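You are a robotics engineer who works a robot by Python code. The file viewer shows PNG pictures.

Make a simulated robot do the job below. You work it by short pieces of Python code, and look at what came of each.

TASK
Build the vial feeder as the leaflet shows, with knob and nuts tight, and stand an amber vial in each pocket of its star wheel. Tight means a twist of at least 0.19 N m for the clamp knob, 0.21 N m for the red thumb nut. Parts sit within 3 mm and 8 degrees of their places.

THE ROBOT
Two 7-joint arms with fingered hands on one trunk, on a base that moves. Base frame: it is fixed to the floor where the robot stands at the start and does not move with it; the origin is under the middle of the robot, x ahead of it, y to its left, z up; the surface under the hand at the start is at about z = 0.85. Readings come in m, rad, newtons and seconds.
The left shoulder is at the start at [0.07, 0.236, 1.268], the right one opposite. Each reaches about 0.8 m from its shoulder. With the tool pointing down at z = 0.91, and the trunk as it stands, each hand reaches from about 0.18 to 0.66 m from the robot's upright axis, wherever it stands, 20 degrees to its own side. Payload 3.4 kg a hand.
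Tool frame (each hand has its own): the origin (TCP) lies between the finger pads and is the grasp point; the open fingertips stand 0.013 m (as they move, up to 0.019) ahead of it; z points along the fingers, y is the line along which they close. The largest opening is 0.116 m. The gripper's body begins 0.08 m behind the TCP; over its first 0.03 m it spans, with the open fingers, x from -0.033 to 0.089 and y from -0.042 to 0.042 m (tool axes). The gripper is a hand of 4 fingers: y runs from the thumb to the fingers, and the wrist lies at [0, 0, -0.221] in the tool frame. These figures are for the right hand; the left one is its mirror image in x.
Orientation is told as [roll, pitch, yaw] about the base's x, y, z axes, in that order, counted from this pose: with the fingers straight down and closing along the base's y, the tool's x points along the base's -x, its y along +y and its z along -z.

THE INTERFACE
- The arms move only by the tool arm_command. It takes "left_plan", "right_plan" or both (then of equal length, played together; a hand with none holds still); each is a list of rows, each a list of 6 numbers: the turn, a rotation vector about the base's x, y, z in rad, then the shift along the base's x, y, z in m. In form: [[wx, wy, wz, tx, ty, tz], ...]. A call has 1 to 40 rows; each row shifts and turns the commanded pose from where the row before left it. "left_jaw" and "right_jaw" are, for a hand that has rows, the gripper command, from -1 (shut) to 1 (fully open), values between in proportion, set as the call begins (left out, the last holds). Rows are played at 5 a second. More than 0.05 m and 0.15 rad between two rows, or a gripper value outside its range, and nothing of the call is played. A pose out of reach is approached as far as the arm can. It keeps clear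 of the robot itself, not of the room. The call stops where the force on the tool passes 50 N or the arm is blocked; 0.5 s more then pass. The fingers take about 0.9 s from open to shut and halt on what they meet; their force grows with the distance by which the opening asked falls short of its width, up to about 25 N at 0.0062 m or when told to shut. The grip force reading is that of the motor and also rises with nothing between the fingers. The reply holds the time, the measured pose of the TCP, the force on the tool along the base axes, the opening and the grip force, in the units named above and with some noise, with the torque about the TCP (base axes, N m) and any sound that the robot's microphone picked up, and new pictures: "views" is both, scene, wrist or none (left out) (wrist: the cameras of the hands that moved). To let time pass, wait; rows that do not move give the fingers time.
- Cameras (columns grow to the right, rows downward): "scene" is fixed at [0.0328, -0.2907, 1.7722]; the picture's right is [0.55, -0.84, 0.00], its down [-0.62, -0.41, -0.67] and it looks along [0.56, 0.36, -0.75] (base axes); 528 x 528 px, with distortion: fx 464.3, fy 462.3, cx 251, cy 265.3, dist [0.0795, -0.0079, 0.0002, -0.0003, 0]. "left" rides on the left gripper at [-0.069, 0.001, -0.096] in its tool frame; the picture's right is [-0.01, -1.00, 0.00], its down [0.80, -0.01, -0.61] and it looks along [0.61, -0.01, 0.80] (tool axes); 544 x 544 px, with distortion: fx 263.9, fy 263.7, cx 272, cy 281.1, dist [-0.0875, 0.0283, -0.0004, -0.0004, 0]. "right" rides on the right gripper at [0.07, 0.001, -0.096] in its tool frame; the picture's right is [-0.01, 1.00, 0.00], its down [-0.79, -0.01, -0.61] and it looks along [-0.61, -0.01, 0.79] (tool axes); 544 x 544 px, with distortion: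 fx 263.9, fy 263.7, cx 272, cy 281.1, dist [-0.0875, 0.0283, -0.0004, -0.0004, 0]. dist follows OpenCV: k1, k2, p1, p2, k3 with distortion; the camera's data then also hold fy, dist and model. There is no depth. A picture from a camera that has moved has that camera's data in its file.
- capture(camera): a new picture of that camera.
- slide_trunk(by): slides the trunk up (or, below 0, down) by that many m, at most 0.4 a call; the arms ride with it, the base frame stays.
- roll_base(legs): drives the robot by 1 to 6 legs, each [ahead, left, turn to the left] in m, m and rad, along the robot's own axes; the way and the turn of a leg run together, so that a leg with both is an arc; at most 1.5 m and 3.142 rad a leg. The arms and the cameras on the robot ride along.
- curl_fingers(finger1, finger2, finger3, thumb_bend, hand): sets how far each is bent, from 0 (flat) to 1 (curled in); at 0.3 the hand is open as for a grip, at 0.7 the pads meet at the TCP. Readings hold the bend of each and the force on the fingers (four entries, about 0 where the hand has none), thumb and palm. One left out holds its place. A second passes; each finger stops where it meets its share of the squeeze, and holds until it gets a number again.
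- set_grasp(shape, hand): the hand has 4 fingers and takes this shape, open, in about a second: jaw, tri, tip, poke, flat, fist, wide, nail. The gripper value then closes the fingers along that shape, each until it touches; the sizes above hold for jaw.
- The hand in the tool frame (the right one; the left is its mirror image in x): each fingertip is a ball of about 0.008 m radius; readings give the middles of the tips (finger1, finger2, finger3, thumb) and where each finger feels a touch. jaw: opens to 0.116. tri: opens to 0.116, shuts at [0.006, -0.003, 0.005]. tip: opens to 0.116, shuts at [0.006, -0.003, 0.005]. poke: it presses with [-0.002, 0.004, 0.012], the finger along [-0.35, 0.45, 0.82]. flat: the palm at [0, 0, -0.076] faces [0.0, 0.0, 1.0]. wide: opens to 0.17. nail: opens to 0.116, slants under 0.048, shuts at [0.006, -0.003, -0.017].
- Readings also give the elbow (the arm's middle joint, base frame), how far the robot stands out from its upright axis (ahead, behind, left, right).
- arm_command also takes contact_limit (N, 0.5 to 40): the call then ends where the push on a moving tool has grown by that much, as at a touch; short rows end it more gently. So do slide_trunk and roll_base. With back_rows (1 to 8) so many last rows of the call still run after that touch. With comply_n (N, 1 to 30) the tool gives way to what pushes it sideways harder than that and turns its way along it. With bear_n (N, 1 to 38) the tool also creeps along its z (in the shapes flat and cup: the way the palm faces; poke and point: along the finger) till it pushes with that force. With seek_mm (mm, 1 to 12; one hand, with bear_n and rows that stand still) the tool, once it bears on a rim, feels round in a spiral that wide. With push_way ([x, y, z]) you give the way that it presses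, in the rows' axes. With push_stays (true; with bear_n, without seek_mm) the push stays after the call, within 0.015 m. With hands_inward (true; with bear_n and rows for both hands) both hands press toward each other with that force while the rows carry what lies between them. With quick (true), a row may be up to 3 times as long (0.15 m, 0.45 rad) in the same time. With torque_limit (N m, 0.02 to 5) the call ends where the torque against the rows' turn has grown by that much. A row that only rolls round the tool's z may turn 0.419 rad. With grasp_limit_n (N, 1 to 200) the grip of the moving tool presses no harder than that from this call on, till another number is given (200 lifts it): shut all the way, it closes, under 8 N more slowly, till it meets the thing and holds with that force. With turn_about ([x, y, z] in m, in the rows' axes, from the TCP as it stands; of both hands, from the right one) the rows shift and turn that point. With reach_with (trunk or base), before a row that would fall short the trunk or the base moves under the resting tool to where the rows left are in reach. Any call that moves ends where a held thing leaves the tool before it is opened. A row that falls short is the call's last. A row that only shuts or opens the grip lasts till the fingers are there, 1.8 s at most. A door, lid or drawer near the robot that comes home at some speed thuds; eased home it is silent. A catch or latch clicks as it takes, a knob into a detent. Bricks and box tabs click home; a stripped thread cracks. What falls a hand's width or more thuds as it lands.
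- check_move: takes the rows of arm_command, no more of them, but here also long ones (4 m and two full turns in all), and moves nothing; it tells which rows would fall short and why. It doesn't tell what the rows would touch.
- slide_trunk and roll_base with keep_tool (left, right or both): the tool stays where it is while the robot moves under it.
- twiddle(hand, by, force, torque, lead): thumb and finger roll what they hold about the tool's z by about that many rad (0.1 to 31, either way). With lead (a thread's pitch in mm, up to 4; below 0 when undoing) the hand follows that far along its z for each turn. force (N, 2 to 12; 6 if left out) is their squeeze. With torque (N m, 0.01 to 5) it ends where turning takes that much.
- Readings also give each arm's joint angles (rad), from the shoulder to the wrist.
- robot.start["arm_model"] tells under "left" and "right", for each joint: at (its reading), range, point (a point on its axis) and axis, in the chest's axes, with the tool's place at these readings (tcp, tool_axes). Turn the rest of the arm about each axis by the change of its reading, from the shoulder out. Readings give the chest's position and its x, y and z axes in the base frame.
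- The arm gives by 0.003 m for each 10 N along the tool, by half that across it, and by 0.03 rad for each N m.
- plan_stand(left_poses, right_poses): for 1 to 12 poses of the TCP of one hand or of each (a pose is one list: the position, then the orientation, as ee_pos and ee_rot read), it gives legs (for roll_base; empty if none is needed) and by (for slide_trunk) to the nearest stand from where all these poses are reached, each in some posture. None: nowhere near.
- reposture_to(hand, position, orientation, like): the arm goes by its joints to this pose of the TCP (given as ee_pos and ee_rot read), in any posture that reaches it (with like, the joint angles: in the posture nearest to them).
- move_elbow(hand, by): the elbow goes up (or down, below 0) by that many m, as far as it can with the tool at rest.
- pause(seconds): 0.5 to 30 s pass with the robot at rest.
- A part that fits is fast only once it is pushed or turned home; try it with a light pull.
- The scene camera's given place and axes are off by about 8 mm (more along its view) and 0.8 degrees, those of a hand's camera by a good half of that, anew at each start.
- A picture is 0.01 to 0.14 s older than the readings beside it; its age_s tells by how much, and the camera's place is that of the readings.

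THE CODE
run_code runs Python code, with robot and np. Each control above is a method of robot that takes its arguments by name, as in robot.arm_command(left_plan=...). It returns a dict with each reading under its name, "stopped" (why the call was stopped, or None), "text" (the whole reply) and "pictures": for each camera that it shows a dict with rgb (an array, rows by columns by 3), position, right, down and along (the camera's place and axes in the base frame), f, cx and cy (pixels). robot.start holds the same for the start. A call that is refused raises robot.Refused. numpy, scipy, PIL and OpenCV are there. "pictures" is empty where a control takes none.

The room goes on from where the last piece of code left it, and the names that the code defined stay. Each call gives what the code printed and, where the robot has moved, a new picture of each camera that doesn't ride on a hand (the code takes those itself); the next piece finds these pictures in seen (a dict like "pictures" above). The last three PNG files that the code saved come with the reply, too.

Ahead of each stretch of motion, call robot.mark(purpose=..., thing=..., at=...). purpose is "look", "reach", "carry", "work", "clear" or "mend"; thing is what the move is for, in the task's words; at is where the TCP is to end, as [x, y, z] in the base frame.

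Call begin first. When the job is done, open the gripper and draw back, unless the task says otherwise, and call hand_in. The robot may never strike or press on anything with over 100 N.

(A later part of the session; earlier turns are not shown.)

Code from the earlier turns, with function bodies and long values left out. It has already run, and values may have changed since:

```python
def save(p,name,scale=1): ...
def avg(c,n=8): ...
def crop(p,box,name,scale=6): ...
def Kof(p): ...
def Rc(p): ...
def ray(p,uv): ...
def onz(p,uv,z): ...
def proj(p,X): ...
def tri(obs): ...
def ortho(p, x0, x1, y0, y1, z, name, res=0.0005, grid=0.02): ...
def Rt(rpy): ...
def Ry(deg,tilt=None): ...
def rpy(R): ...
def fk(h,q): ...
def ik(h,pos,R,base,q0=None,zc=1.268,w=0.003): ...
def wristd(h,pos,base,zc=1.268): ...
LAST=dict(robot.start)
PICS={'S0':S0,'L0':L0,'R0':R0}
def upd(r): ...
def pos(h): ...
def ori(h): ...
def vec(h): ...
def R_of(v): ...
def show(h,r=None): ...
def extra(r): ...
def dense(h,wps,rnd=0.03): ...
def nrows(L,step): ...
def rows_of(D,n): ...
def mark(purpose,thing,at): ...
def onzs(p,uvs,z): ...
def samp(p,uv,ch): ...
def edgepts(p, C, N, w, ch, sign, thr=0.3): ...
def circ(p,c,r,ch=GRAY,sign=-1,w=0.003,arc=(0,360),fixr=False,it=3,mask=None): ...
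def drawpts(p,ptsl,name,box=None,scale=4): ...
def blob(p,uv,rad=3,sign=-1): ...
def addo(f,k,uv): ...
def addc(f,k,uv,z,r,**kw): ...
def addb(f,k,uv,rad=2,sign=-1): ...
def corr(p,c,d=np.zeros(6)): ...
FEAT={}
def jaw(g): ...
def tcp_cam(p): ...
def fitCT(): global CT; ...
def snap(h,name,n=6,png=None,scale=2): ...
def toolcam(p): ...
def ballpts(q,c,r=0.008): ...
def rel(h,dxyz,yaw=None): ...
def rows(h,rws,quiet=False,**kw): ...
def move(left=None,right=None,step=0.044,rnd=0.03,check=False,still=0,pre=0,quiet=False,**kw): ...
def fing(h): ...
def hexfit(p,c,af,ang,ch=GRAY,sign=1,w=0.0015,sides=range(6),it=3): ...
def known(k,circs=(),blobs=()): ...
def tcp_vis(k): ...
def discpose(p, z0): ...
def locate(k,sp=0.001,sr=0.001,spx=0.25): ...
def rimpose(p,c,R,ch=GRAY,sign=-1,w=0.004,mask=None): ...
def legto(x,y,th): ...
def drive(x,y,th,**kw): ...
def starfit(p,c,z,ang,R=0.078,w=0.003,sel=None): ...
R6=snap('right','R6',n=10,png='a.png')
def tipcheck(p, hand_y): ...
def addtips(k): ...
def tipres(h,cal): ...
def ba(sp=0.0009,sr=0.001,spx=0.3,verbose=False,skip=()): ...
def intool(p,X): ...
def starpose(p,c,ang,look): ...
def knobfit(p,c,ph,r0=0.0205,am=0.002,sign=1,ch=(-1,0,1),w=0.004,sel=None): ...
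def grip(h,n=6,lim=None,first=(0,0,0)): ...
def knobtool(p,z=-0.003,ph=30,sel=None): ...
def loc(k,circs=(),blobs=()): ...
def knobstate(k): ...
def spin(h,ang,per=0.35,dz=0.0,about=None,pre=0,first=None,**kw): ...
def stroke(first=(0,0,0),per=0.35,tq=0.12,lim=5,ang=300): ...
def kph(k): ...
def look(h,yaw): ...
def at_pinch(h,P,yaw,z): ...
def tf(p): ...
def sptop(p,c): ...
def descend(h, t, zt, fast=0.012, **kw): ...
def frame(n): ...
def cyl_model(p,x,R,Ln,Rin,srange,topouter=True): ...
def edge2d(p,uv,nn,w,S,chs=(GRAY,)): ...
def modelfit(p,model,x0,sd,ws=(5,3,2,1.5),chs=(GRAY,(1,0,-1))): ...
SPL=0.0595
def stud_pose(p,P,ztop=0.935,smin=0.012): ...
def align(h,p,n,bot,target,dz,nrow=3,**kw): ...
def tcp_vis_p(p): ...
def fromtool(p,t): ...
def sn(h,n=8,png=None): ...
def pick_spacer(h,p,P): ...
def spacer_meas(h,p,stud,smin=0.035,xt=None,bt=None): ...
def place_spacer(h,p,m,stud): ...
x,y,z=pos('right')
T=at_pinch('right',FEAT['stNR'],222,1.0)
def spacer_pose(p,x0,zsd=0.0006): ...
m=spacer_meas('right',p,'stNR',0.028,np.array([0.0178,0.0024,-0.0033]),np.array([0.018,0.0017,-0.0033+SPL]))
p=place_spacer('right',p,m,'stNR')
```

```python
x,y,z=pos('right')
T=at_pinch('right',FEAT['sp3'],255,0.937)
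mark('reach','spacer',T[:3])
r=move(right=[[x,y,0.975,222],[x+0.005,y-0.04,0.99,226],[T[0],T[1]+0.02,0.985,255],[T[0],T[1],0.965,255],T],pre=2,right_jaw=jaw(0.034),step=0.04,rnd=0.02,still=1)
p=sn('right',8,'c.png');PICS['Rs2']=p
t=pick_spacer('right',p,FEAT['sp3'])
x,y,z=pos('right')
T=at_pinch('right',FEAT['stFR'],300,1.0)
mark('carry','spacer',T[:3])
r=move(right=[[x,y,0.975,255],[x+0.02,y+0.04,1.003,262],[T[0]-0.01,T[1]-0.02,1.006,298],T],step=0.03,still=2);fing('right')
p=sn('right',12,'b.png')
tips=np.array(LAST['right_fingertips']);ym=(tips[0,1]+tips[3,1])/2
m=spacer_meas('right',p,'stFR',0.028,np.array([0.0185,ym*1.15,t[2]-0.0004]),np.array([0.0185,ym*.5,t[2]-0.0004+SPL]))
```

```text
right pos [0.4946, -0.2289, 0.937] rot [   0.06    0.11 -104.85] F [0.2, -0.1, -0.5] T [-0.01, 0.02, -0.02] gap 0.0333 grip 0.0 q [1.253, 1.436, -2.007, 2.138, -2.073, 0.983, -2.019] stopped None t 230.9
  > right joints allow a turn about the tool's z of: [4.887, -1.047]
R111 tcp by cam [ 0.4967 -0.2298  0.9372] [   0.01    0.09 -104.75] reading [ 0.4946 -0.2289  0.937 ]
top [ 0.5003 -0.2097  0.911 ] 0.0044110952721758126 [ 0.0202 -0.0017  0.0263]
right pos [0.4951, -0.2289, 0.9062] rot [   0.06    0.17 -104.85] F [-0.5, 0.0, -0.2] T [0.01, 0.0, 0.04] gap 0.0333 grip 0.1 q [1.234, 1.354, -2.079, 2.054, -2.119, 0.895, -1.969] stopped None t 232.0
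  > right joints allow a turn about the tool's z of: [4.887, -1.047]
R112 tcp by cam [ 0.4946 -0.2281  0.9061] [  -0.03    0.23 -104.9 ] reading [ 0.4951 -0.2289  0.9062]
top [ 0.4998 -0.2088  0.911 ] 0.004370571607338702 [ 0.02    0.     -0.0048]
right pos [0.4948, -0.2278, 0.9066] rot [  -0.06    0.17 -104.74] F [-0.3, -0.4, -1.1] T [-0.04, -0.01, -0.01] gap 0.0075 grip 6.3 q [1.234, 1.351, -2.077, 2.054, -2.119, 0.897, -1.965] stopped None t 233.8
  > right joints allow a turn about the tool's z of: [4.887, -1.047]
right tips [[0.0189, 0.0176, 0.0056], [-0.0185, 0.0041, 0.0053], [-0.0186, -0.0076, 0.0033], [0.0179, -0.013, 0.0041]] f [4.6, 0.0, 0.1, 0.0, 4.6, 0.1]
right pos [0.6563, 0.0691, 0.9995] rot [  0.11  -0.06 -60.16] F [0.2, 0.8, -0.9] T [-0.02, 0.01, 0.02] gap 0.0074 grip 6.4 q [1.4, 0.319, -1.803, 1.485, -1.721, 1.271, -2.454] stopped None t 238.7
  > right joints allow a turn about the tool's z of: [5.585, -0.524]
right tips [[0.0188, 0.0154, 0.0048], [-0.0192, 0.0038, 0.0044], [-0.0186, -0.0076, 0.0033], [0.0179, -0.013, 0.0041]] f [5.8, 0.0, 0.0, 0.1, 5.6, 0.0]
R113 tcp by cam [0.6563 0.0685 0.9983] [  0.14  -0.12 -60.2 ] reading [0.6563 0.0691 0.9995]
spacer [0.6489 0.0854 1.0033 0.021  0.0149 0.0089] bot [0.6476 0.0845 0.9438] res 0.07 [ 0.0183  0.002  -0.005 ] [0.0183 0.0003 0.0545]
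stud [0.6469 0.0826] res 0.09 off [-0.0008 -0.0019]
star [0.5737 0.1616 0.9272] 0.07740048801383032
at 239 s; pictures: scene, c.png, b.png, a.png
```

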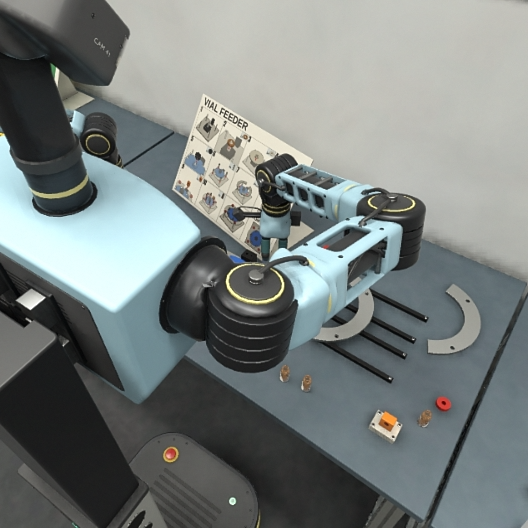

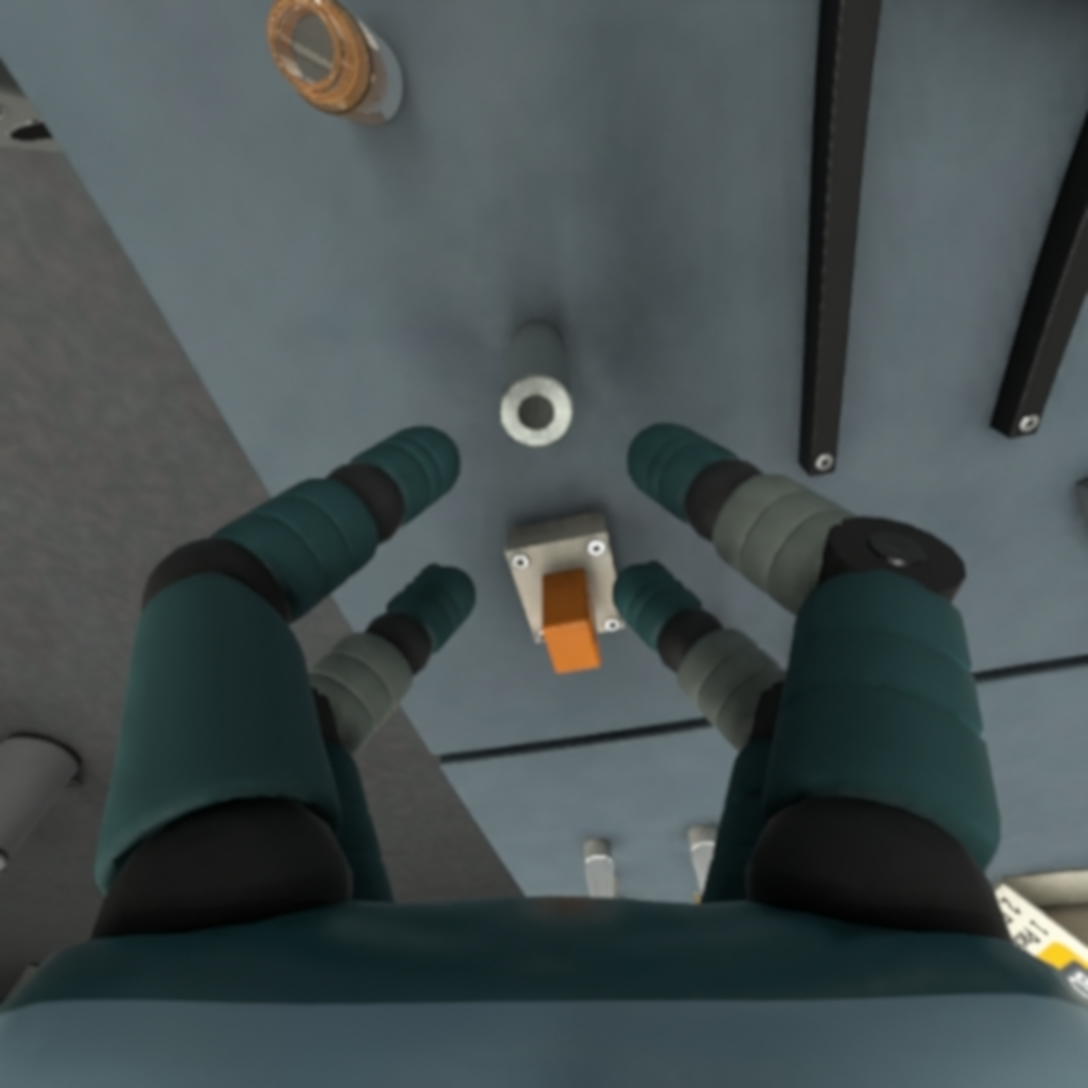

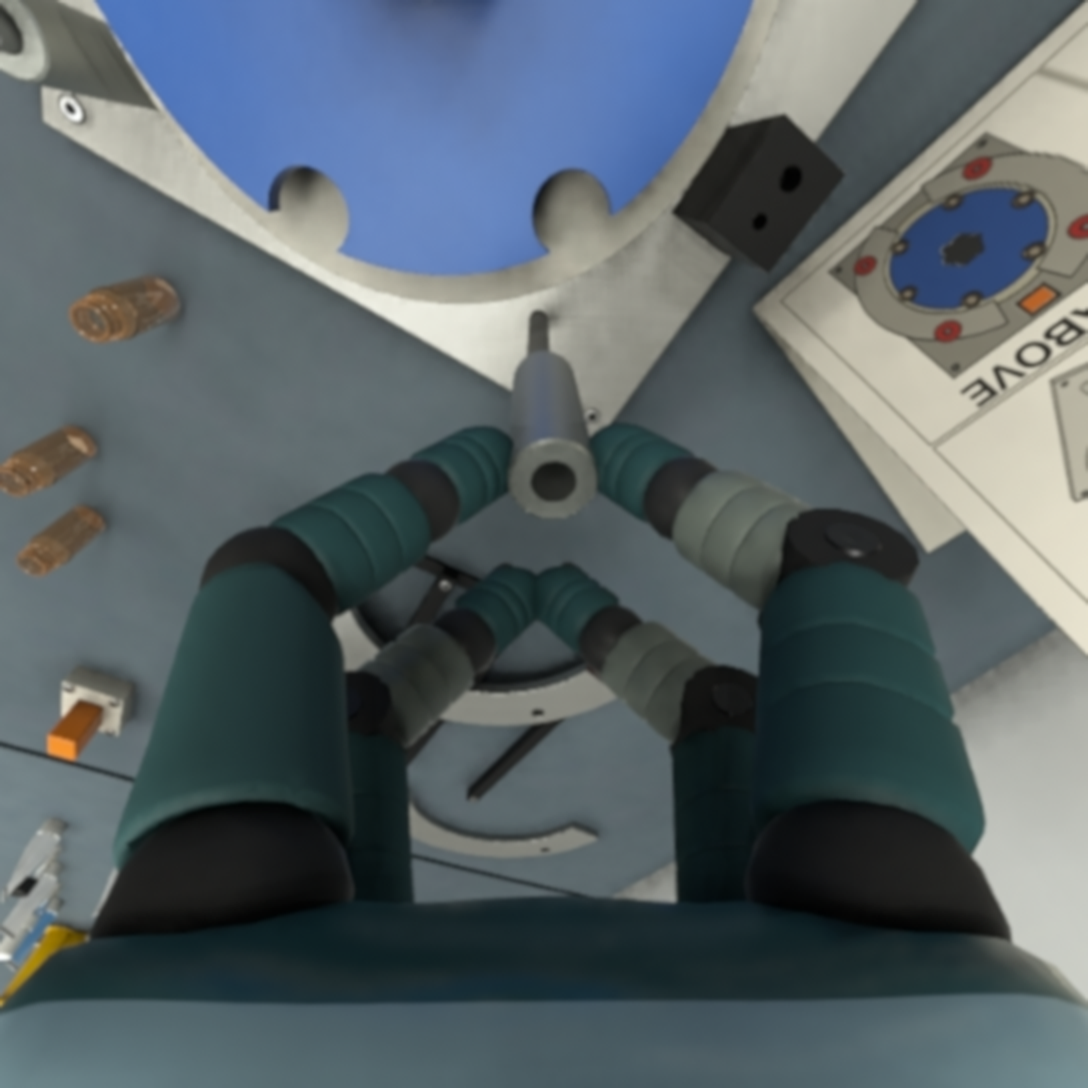

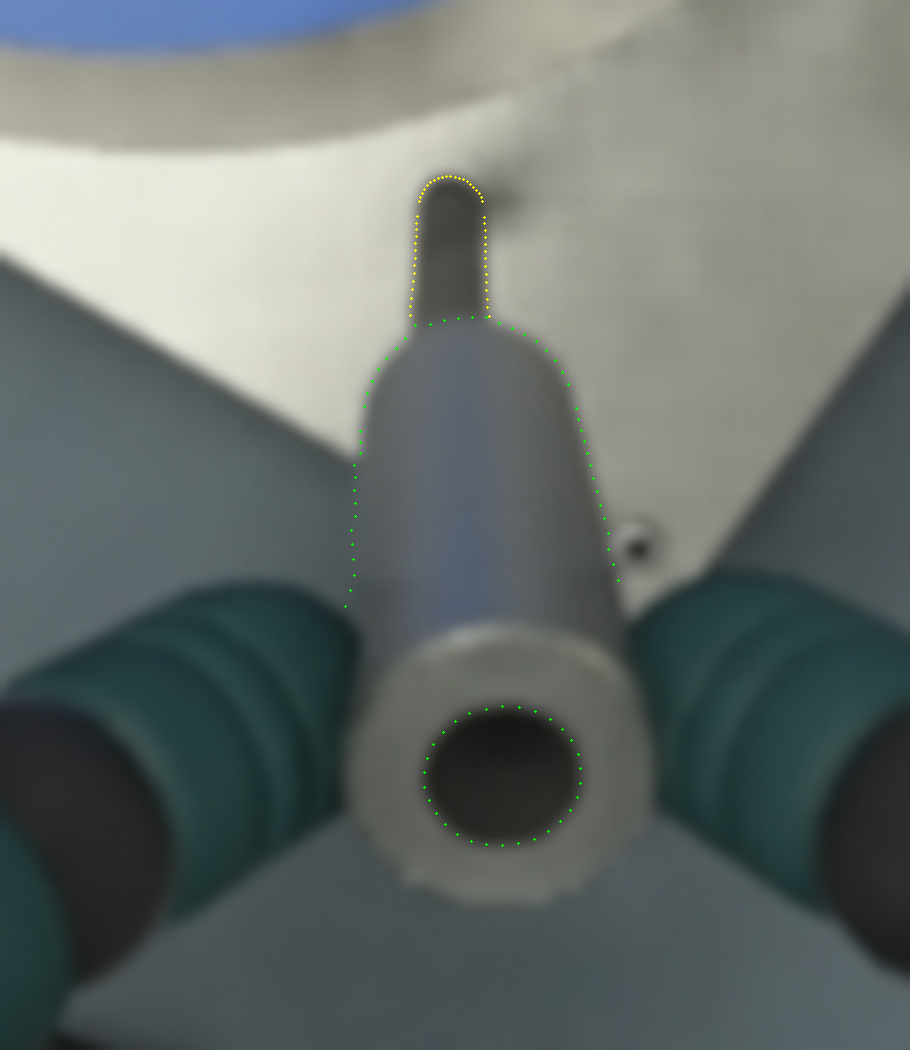

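```python
p=place_spacer('right',p,m,'stFR')
# geometry of the two guides, from earlier pictures
def guide_fit(p,c,ang,z,Ri=0.083,Ro=0.120,half=72,sel=None):
    def m(x):
        C=[];N=[];S=[]
        for a in np.radians(np.linspace(-half+6,half-6,40)+ang):
            e=np.array([np.cos(a),np.sin(a),0])
            for R,s in [(x[2],1),(x[3],-1)]:
                C.append(np.r_[x[:2],z]+R*e);N.append(e);S.append(s)
        return np.array(C),np.array(N),np.array(S)
    x,E,e,M=modelfit(p,m,[c[0],c[1],Ri,Ro],np.array([.01,.01,.005,.005]),ws=(6,4,2,1.5));return x,E,e
for k in ['R0','R2','R5']:
    x,E,e=guide_fit(PICS[k],(0.696,-0.057),267.6,0.871);print(k,x,e)
ortho(PICS['R2'],0.56,0.96,-0.45,-0.04,0.871,'c.png',0.0004,0.02)
```

```text
tilt [ 0.8508 -1.2029  0.    ] shift [-0.0008 -0.0019  0.    ]
right pos [0.6552, 0.0649, 0.9931] rot [  1.43   0.06 -60.1 ] F [-0.3, -1.4, 0.9] T [-0.01, 0.01, 0.03] gap 0.0074 grip 6.0 q [1.393, 0.347, -1.813, 1.524, -1.752, 1.241, -2.436] stopped None t 239.7
  > right joints allow a turn about the tool's z of: [5.585, -0.524]
R114 tcp by cam [0.6552 0.0642 0.9926] [  1.51   0.06 -60.09] reading [0.6552 0.0649 0.9931]
spacer [ 0.6476  0.081   0.9976  0.0019 -0.0005  0.009 ] bot [0.6475 0.081  0.9381] res 0.07 [ 0.0183  0.0019 -0.005 ] [0.0183 0.0003 0.0545]
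stud [0.6484 0.084 ] res 0.14 off [0.0008 0.0031]
star [0.5753 0.1624 0.9272] 0.07725562308619806
right pos [0.6553, 0.0681, 0.9147] rot [  1.43   0.06 -60.1 ] F [-0.3, -0.2, 0.6] T [-0.01, 0.05, 0.06] gap 0.0074 grip 5.9 q [1.248, 0.253, -1.874, 1.318, -1.822, 1.108, -2.489] stopped stopped in row 19 (right hand): the force on the tool changed by as much as was asked; the commanded pose now lies on the row's line, as far along as the tool got t 244.7
  > right joints allow a turn about the tool's z of: [5.934, -0.524]
  > stopped in row 19 (right hand): the force on the tool changed by as much as was asked; the commanded pose now lies on the row's line, as far along as the tool got
right tips [[0.0194, 0.0164, 0.0046], [-0.0192, 0.0038, 0.0044], [-0.0186, -0.0076, 0.0033], [0.0182, -0.0125, 0.0051]] f [6.3, 0.0, 0.0, 0.0, 6.5, 0.0]
R115 tcp by cam [0.656  0.0667 0.9138] [  1.39   0.04 -60.22] reading [0.6553 0.0681 0.9147]
R0 [ 0.6965 -0.0575  0.0831  0.1192] 0.06931998807312634
R2 [ 0.6967 -0.0576  0.0832  0.1191] 0.0782032230925359
R5 [ 0.6965 -0.0572  0.0836  0.1192] 0.07766143878506697
at 245 s; pictures: scene, a.png, b.png, c.png
```

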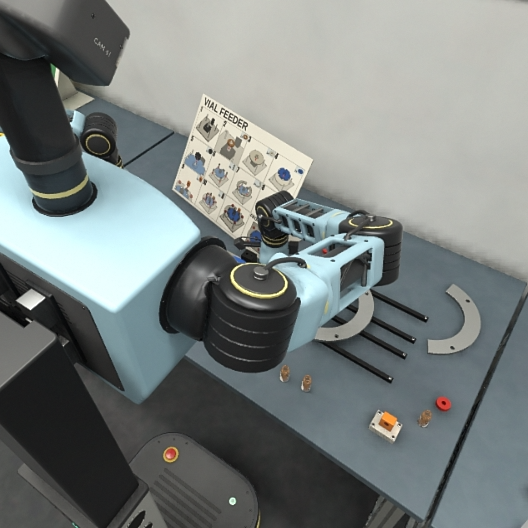

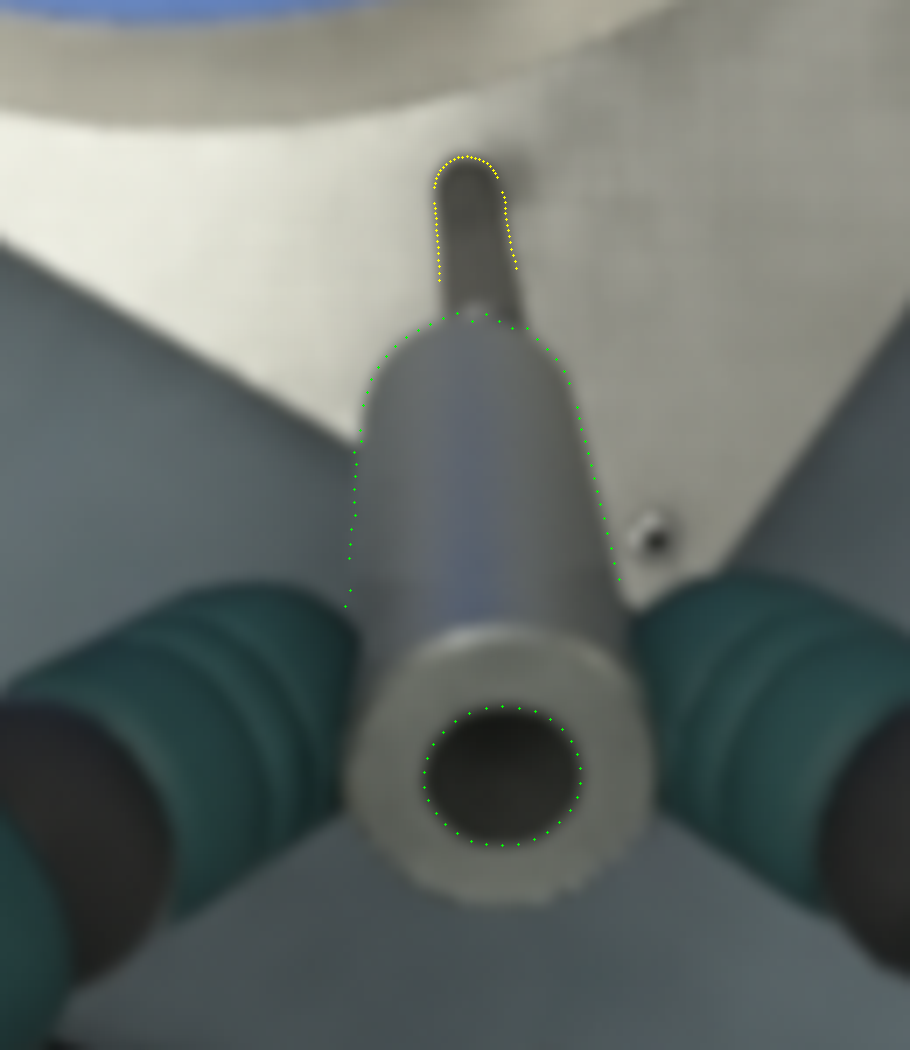

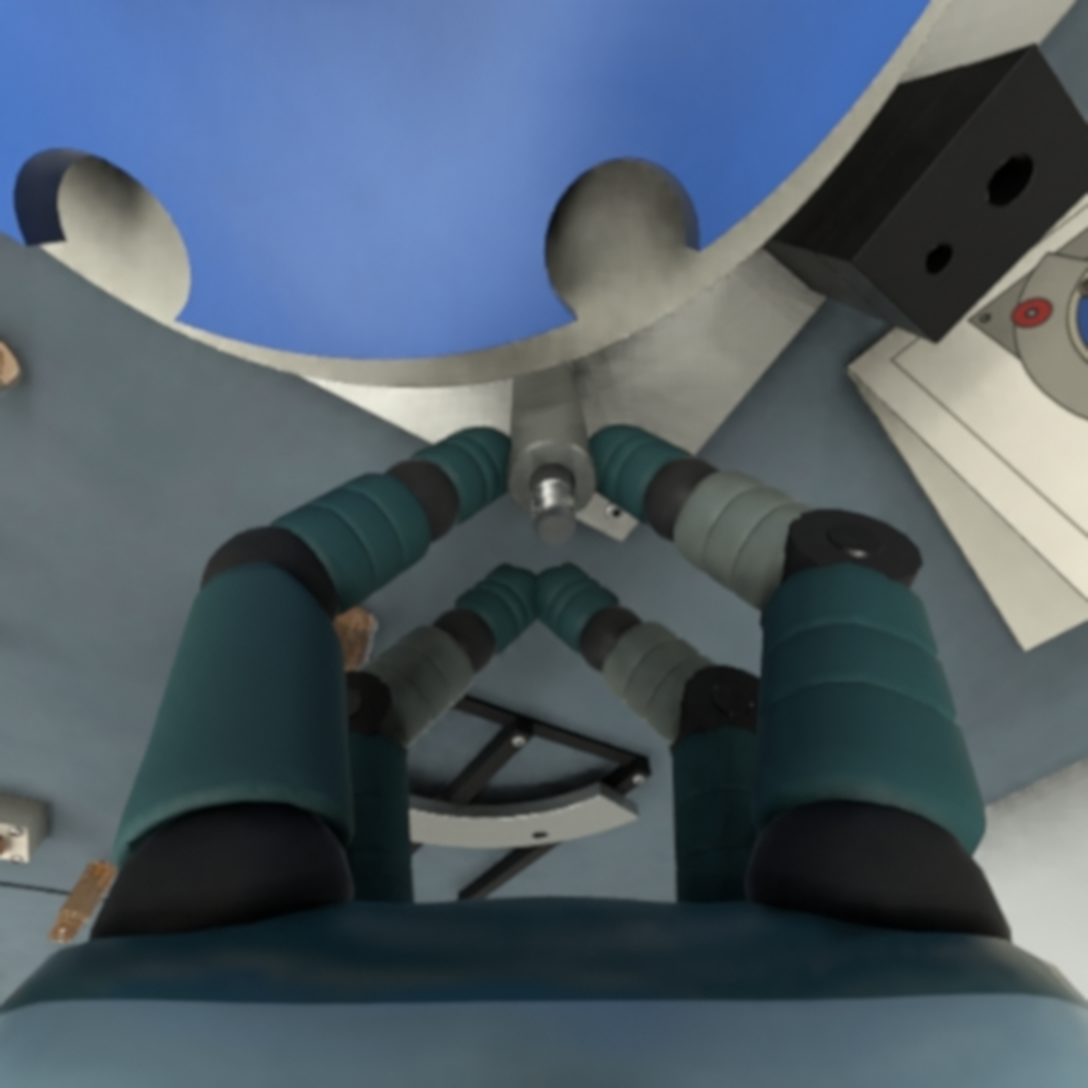

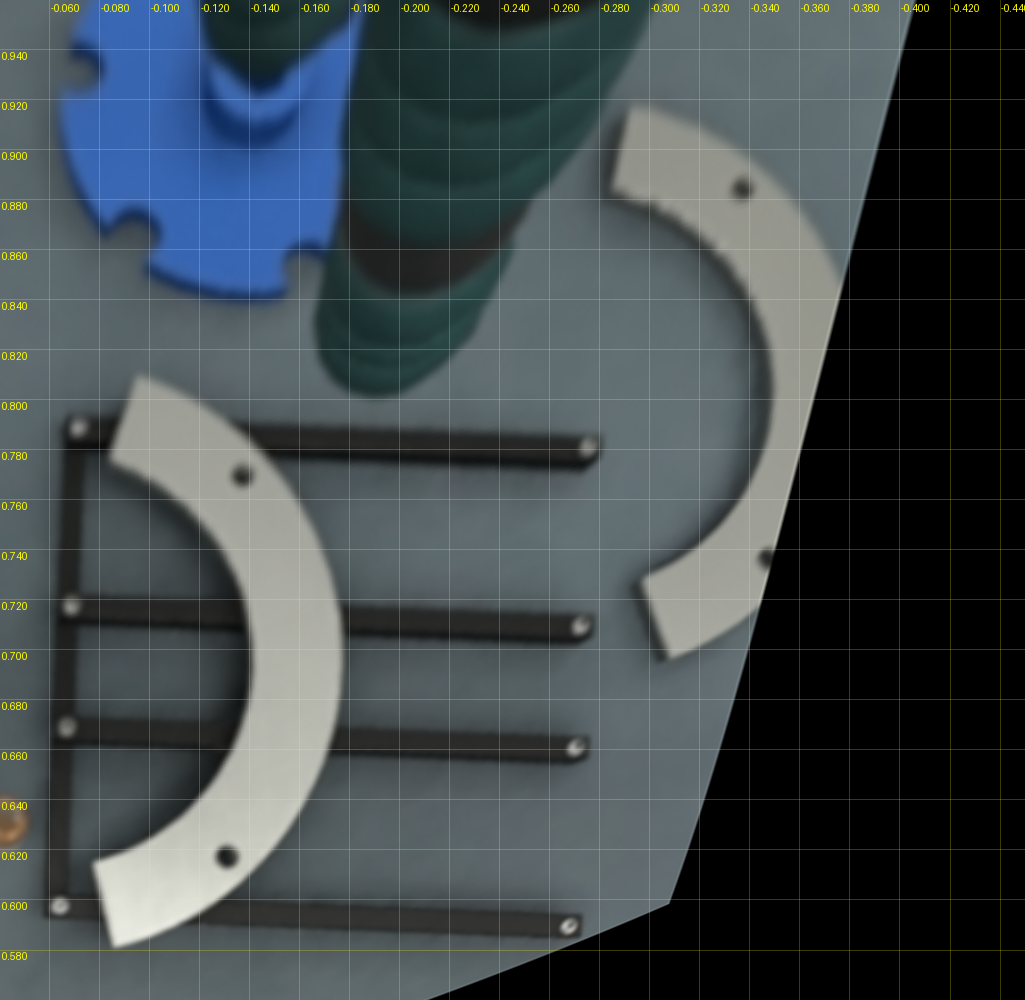

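```python
print(FEAT['rk5'],FEAT['rk6'],FEAT['g1a'])
x,y,z=pos('right')
mark('clear','spacer',[x,y,0.985])
r=move(right=[[x,y,0.985,295]],pre=2,right_jaw=jaw(0.036),step=0.03)
p=sn('right',6,'a.png')
G1=np.array([0.6966,-0.0574])+0.099*np.array([np.cos(np.radians(267.6)),np.sin(np.radians(267.6))])
mark('reach','guide rail',[G1[0],G1[1],0.905])
r=upd(robot.set_grasp(shape='nail',hand='right'));fing('right')
r=move(right=[[0.68,-0.08,0.985,215],[G1[0],G1[1],0.945,177.6],[G1[0],G1[1],0.905,177.6]],right_jaw=jaw(0.047),still=2);fing('right')
p=sn('right',8,'b.png')
```

```text
[ 0.5977 -0.0644  0.8627] [ 0.6706 -0.0673  0.8628] [ 0.6172 -0.1306  0.8711]
right pos [0.6547, 0.0675, 0.9847] rot [  0.06  -0.17 -65.09] F [0.3, 0.7, 0.1] T [0.01, -0.01, -0.03] gap 0.0352 grip 0.1 q [1.372, 0.314, -1.81, 1.471, -1.744, 1.257, -2.368] stopped None t 247.6
  > right joints allow a turn about the tool's z of: [5.934, -0.524]
R116 tcp by cam [0.6559 0.0678 0.9848] [  0.07  -0.2  -65.14] reading [0.6547 0.0675 0.9847]
right tips [[0.0194, 0.0643, 0.0048], [-0.0188, 0.0642, 0.0052], [-0.019, -0.0646, 0.0047], [0.0185, -0.0646, 0.0051]] f [0.0, 0.0, 0.0, 0.0, 0.1, 0.1]
right pos [0.6947, -0.1566, 0.9062] rot [  0.11   0.06 177.96] F [0.0, -0.3, -1.1] T [0.0, 0.04, -0.02] gap 0.0473 grip 0.1 q [1.166, 0.73, -1.726, 1.302, -1.775, 1.087, -0.887] stopped None t 253.5
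  > right joints allow a turn about the tool's z of: [3.84, -2.094]
right tips [[0.0189, 0.0287, -0.0134], [-0.0192, 0.0289, -0.0139], [-0.0192, -0.0283, -0.0137], [0.019, -0.0283, -0.0139]] f [0.0, 0.0, 0.0, 0.0, 0.0, 0.0]
R117 tcp by cam [ 0.6966 -0.1571  0.9055] [  0.13   0.18 177.9 ] reading [ 0.6947 -0.1566  0.9062]
at 253 s; pictures: scene, a.png, b.png
```

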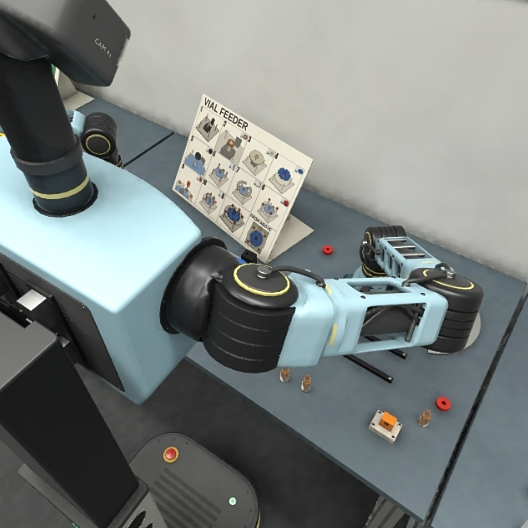

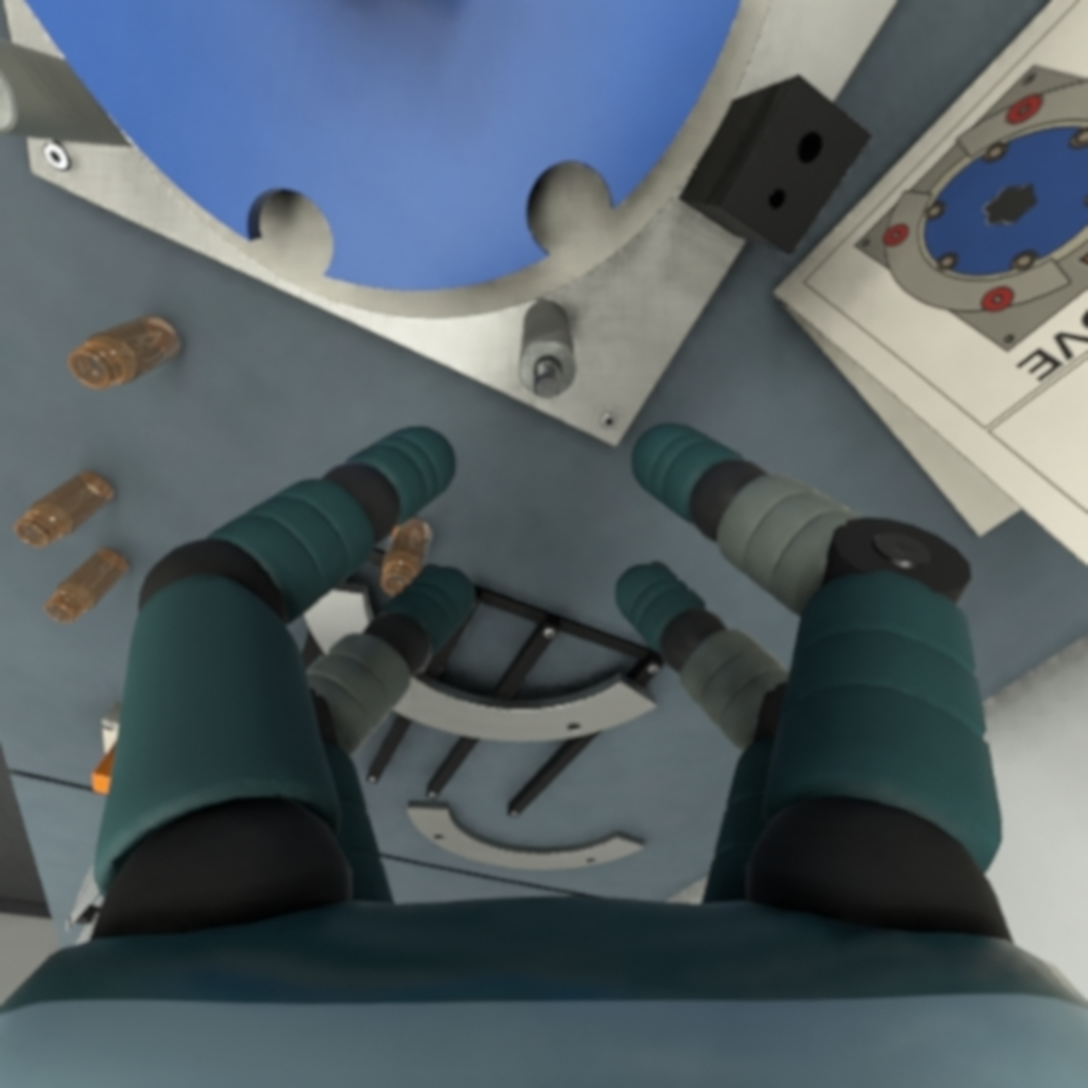

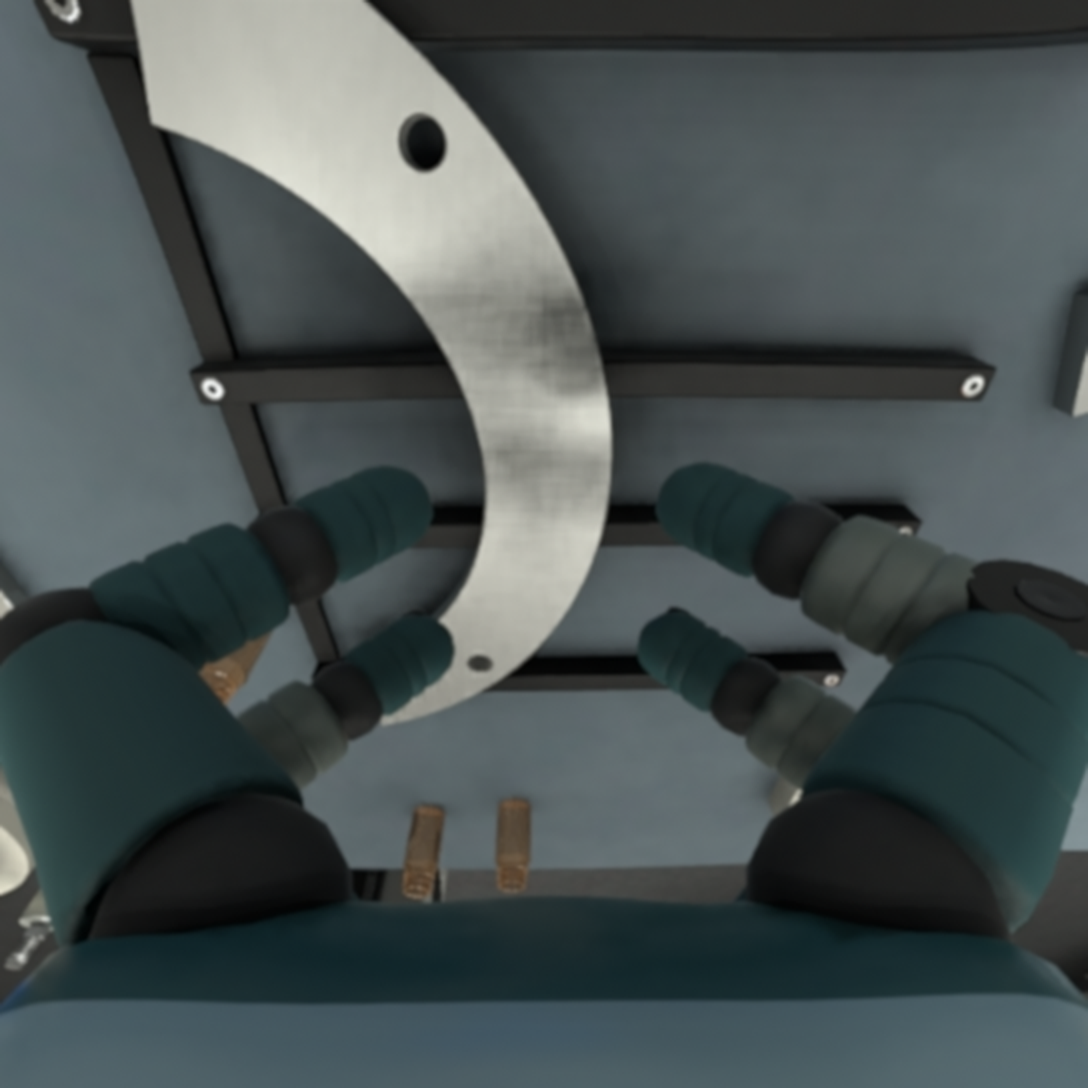

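```python
def onplane(q,uv,axis,val):
    d=ray(q,uv);o=q['position'];return o+d*(val-o[axis])/d[axis]
q=toolcam(p)
for nm,uv in [('nail knuckle cap',(1050/2,597/2)),('nail dip',(795/2,552/2))]: print(nm,[onplane(q,uv,0,x) for x in [0.019,0.027,0.031]])
q6=toolcam(R6)
for nm,uv in [('jaw51 knuckle cap',(927/2,560/2)),('jaw dip',(755/2,497/2))]: print(nm,[onplane(q6,uv,0,x) for x in [0.019,0.027,0.031]])
def guide_pose(p,x0,sd=(.004,.004,.001,.05,.002,.002),skip=None,ws=(6,4,2,1.5)):
    # x: centre xyz of the top face, direction (rad), tilt nx, ny
    def pts(x):
        a,b,n=frame(np.array([x[4],x[5],1.]));return a,b,n
    def m(x):
        a,b,n=pts(x);C=[];N=[];S=[]
        for t in np.radians(np.linspace(-70,70,57)):
            e=np.cos(t+x[3])*a+np.sin(t+x[3])*b
            for R,s in [(0.0831,1),(0.1191,-1)]:
                if skip is None or not skip(np.degrees(t),R): C.append(x[:3]+R*e);N.append(e);S.append(s)
        for t in np.radians([-45,45]):
            c=x[:3]+0.108*(np.cos(t+x[3])*a+np.sin(t+x[3])*b)
            if skip is not None and skip(np.degrees(t),0.108): continue
            for u in np.radians(np.arange(0,360,15)):
                e=np.cos(u)*a+np.sin(u)*b;C.append(c+GH*e);N.append(e);S.append(1)
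        return np.array(C),np.array(N),np.array(S)
    x,E,e,M=modelfit(p,m,x0,np.array(sd),ws=ws);a,b,n=pts(x)
    H=[x[:3]+0.108*(np.cos(t+x[3])*a+np.sin(t+x[3])*b) for t in np.radians([-45,45])]
    mid=x[:3]+0.099*(np.cos(x[3])*a+np.sin(x[3])*b)
    return dict(x=x,E=E,e=e,H=H,mid=mid,n=n,M=M)
o=circ(p,FEAT['g1b'],0.0046,sign=1,w=0.003);print(o['c'],o['r']);GH=0.0047
g=guide_pose(p,[0.6966,-0.0574,0.871,np.radians(267.6),0,0],skip=lambda t,R:t<-40 and R<0.1 or t<-60);print(g['x'],np.degrees(g['x'][3]),g['e'],g['H'],intool(p,g['mid']))
drawpts(p,[g['E']],'a.png',(40,0,400,400),3)
```

```text
nail knuckle cap [array([ 0.019 ,  0.0754, -0.0416]), array([ 0.027 ,  0.0633, -0.0505]), array([ 0.031 ,  0.0572, -0.0549])]
nail dip [array([ 0.019 ,  0.0404, -0.0299]), array([ 0.027 ,  0.0339, -0.0406]), array([ 0.031 ,  0.0307, -0.046 ])]
jaw51 knuckle cap [array([ 0.019 ,  0.0616, -0.0323]), array([ 0.027 ,  0.0516, -0.0427]), array([ 0.031 ,  0.0467, -0.0479])]
jaw dip [array([ 0.019 ,  0.0395, -0.0126]), array([ 0.027 ,  0.0332, -0.0261]), array([ 0.031 ,  0.03  , -0.0329])]
[ 0.7718 -0.1362  0.8711] 0.004752877700277809
[ 0.6983 -0.057   0.8694  4.6782  0.0158  0.0003] 268.04242004470456 0.25072853148217156 [array([ 0.6194, -0.1307,  0.8706]), array([ 0.772 , -0.1359,  0.8682])] [-0.0018 -0.0012  0.0361]
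at 253 s; pictures: a.png
```

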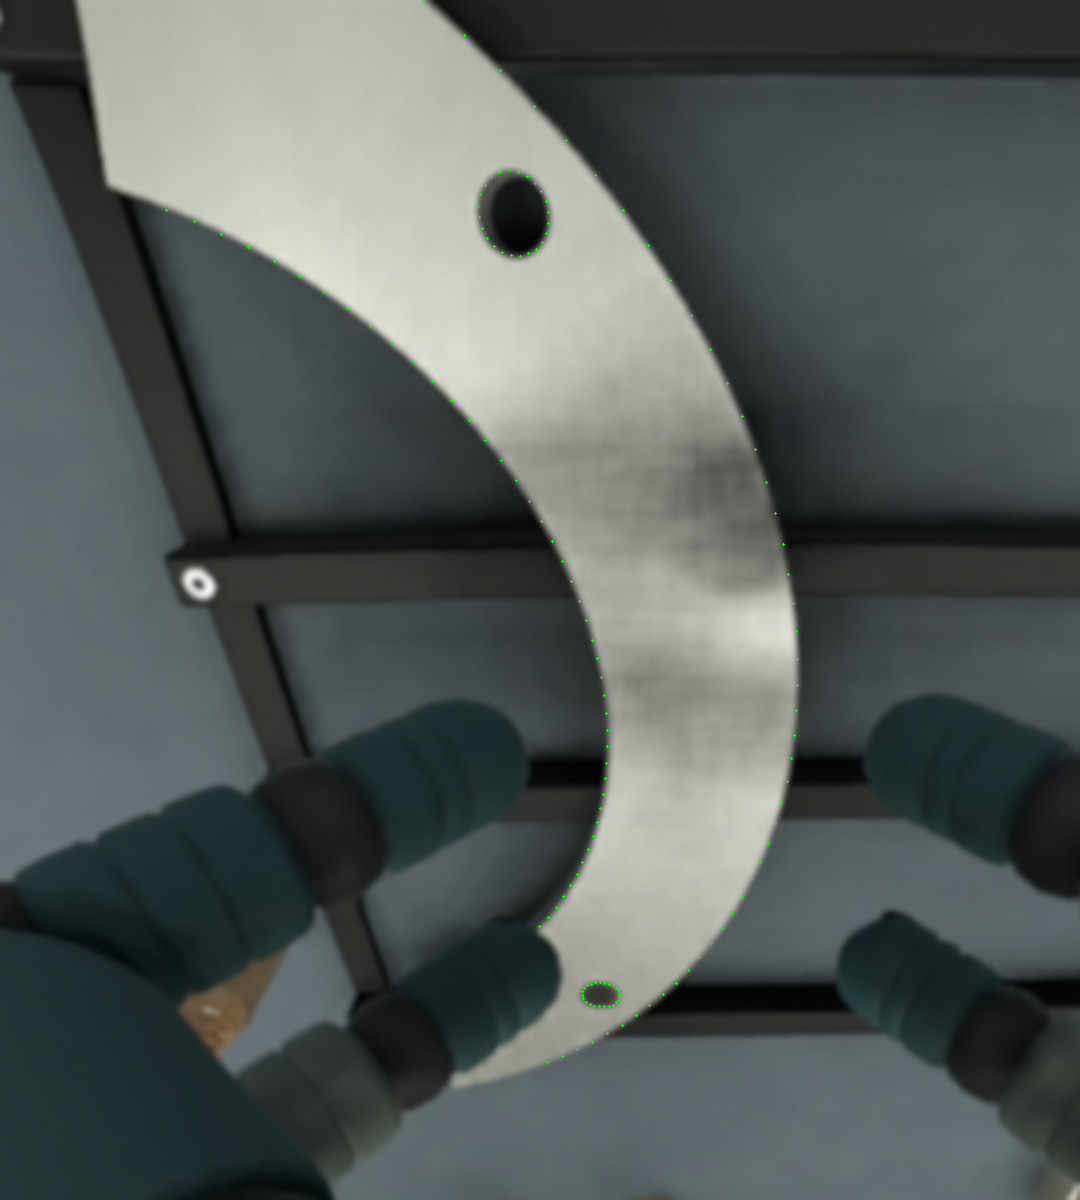

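```python
PICS['Rg1']=p;pg=p
known('Rg1',[],[('rk7',7,1),('rk3',7,1)]);locate('Rg1')
for z in [0.8695,0.871,0.8725]:
    x,E,e=guide_fit(p,(0.697,-0.057),280,z,half=62);
    hb=circ(p,np.r_[FEAT['g1b'][:2],z],0.0046,sign=1,w=0.003);ha=circ(p,np.r_[FEAT['g1a'][:2],z],0.0046,sign=1,w=0.003)
    print(z,x,e,hb['c'],hb['r'],ha['c'],ha['r'],np.linalg.norm(hb['c']-ha['c']),np.linalg.norm(hb['c'][:2]-x[:2]),np.linalg.norm(ha['c'][:2]-x[:2]))
```

```text
Rg1 rk7 [-2.9805 -4.411 ]
Rg1 rk3 [ 2.858  -5.2596]
locate Rg1 [-2.92 -0.16 -0.71 -0.36  0.21 -1.25] {'rk3': [-0.0, 0.2], 'rk7': [0.0, -0.2]} tcp [ 0.6936 -0.1572  0.9048]
0.8695 [ 0.6953 -0.0564  0.0843  0.1197] 0.06317190223709013 [ 0.7689 -0.1363  0.8695] 0.004786135739018576 [ 0.6158 -0.1301  0.8695] 0.004417434740170634 0.1533001365812385 0.10861305782854033 0.10847891039471028
0.871 [ 0.6961 -0.0576  0.0834  0.1184] 0.06345443312842862 [ 0.7689 -0.1365  0.871 ] 0.0047317823111879265 [ 0.6174 -0.1305  0.871 ] 0.004366816887435427 0.15155993457942457 0.10738164658474535 0.10724887589891291
0.8725 [ 0.6968 -0.0587  0.0824  0.117 ] 0.0617549975376982 [ 0.7688 -0.1368  0.8725] 0.004677432248630896 [ 0.6191 -0.1308  0.8725] 0.004317809371532549 0.14982169166945042 0.10615923785438877 0.10603131785151065
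at 253 s; pictures: none, as the robot has not moved
```

```python
GRI,GRO,GRH=0.0840,0.1193,0.1081
def guide_pose(p,x0,sd=(.004,.004,.001,.05,.002,.002),skip=None,ws=(6,4,2,1.5)):
    def pts(x): return frame(np.array([x[4],x[5],1.]))
    def m(x):
        a,b,n=pts(x);C=[];N=[];S=[]
        for t in np.radians(np.linspace(-70,70,57)):
            e=np.cos(t+x[3])*a+np.sin(t+x[3])*b
            for R,s in [(GRI,1),(GRO,-1)]:
                if skip is None or not skip(np.degrees(t),R): C.append(x[:3]+R*e);N.append(e);S.append(s)
        for t in np.radians([-45,45]):
            c=x[:3]+GRH*(np.cos(t+x[3])*a+np.sin(t+x[3])*b)
            if skip is not None and skip(np.degrees(t),GRH): continue
            for u in np.radians(np.arange(0,360,15)):
                e=np.cos(u)*a+np.sin(u)*b;C.append(c+0.0046*e);N.append(e);S.append(1)
        return np.array(C),np.array(N),np.array(S)
    x,E,e,M=modelfit(p,m,x0,np.array(sd),ws=ws);a,b,n=pts(x)
    H=[x[:3]+GRH*(np.cos(t+x[3])*a+np.sin(t+x[3])*b) for t in np.radians([-45,45])]
    mid=x[:3]+0.0997*(np.cos(x[3])*a+np.sin(x[3])*b)
    return dict(x=x,E=E,e=e,H=H,mid=mid,n=n,M=M)
g=guide_pose(p,[0.6956,-0.0568,0.870,np.radians(267.6),0,0],skip=lambda t,R:t<-40 and R<0.1 or t<-60);t=intool(p,g['mid']);print(g['x'],np.degrees(g['x'][3]),g['e'],g['H'],t)
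d=ori('right')@np.array([t[0],t[1],0]);dy=(np.degrees(g['x'][3])-90)-np.degrees(rpy(tcp_vis_p(p)[1])[2])%360;print(d,dy)
mark('reach','guide rail',[g['mid'][0],g['mid'][1],0.857])
r=rows('right',[[0,0,np.radians(dy),d[0],d[1],-0.012],[0,0,-0.014],[0,0,-0.012],[0,0,-0.004]]+[[0,0,-0.002]]*7,contact_limit=3);fing('right')
p=sn('right',8,'a.png')
g=guide_pose(p,[0.6956,-0.0568,0.870,np.radians(267.6),0,0],skip=lambda t,R:t<-5);t=intool(p,g['mid']);print(g['x'],np.degrees(g['x'][3]),g['e'],t)
```

```text
[ 0.6955 -0.0568  0.8699  4.6723 -0.0016 -0.    ] 267.7028287374517 0.09966836892609961 [array([ 0.6161, -0.1301,  0.8698]), array([ 0.7688, -0.1362,  0.87  ])] [-0.0022 -0.0008  0.0349]
[-0.0022  0.0009 -0.    ] -0.12203218456684795
right pos [0.6924, -0.1549, 0.8572] rot [ -0.06   0.17 177.45] F [-0.1, 0.5, 1.3] T [-0.02, 0.01, -0.01] gap 0.0469 grip 0.1 q [1.087, 0.639, -1.759, 1.143, -1.766, 0.977, -0.923] stopped stopped in row 9 (right hand): the force on the tool changed by as much as was asked; the commanded pose now lies on the row's line, as far along as the tool got t 256.8
  > right joints allow a turn about the tool's z of: [4.014, -2.094]
  > stopped in row 9 (right hand): the force on the tool changed by as much as was asked; the commanded pose now lies on the row's line, as far along as the tool got
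right tips [[0.0189, 0.0287, -0.0134], [-0.0197, 0.0283, -0.0139], [-0.0192, -0.0283, -0.0137], [0.019, -0.0283, -0.0139]] f [0.1, 0.2, 0.0, 0.1, 0.1, 0.1]
R118 tcp by cam [ 0.6933 -0.1541  0.8573] [ -0.11   0.28 177.4 ] reading [ 0.6924 -0.1549  0.8572]
[ 0.6968 -0.0556  0.87    4.6741  0.0018  0.0028] 267.80814221160983 0.14028301974763369 [-0.0002  0.0011 -0.013 ]
at 257 s; pictures: scene, a.png
```

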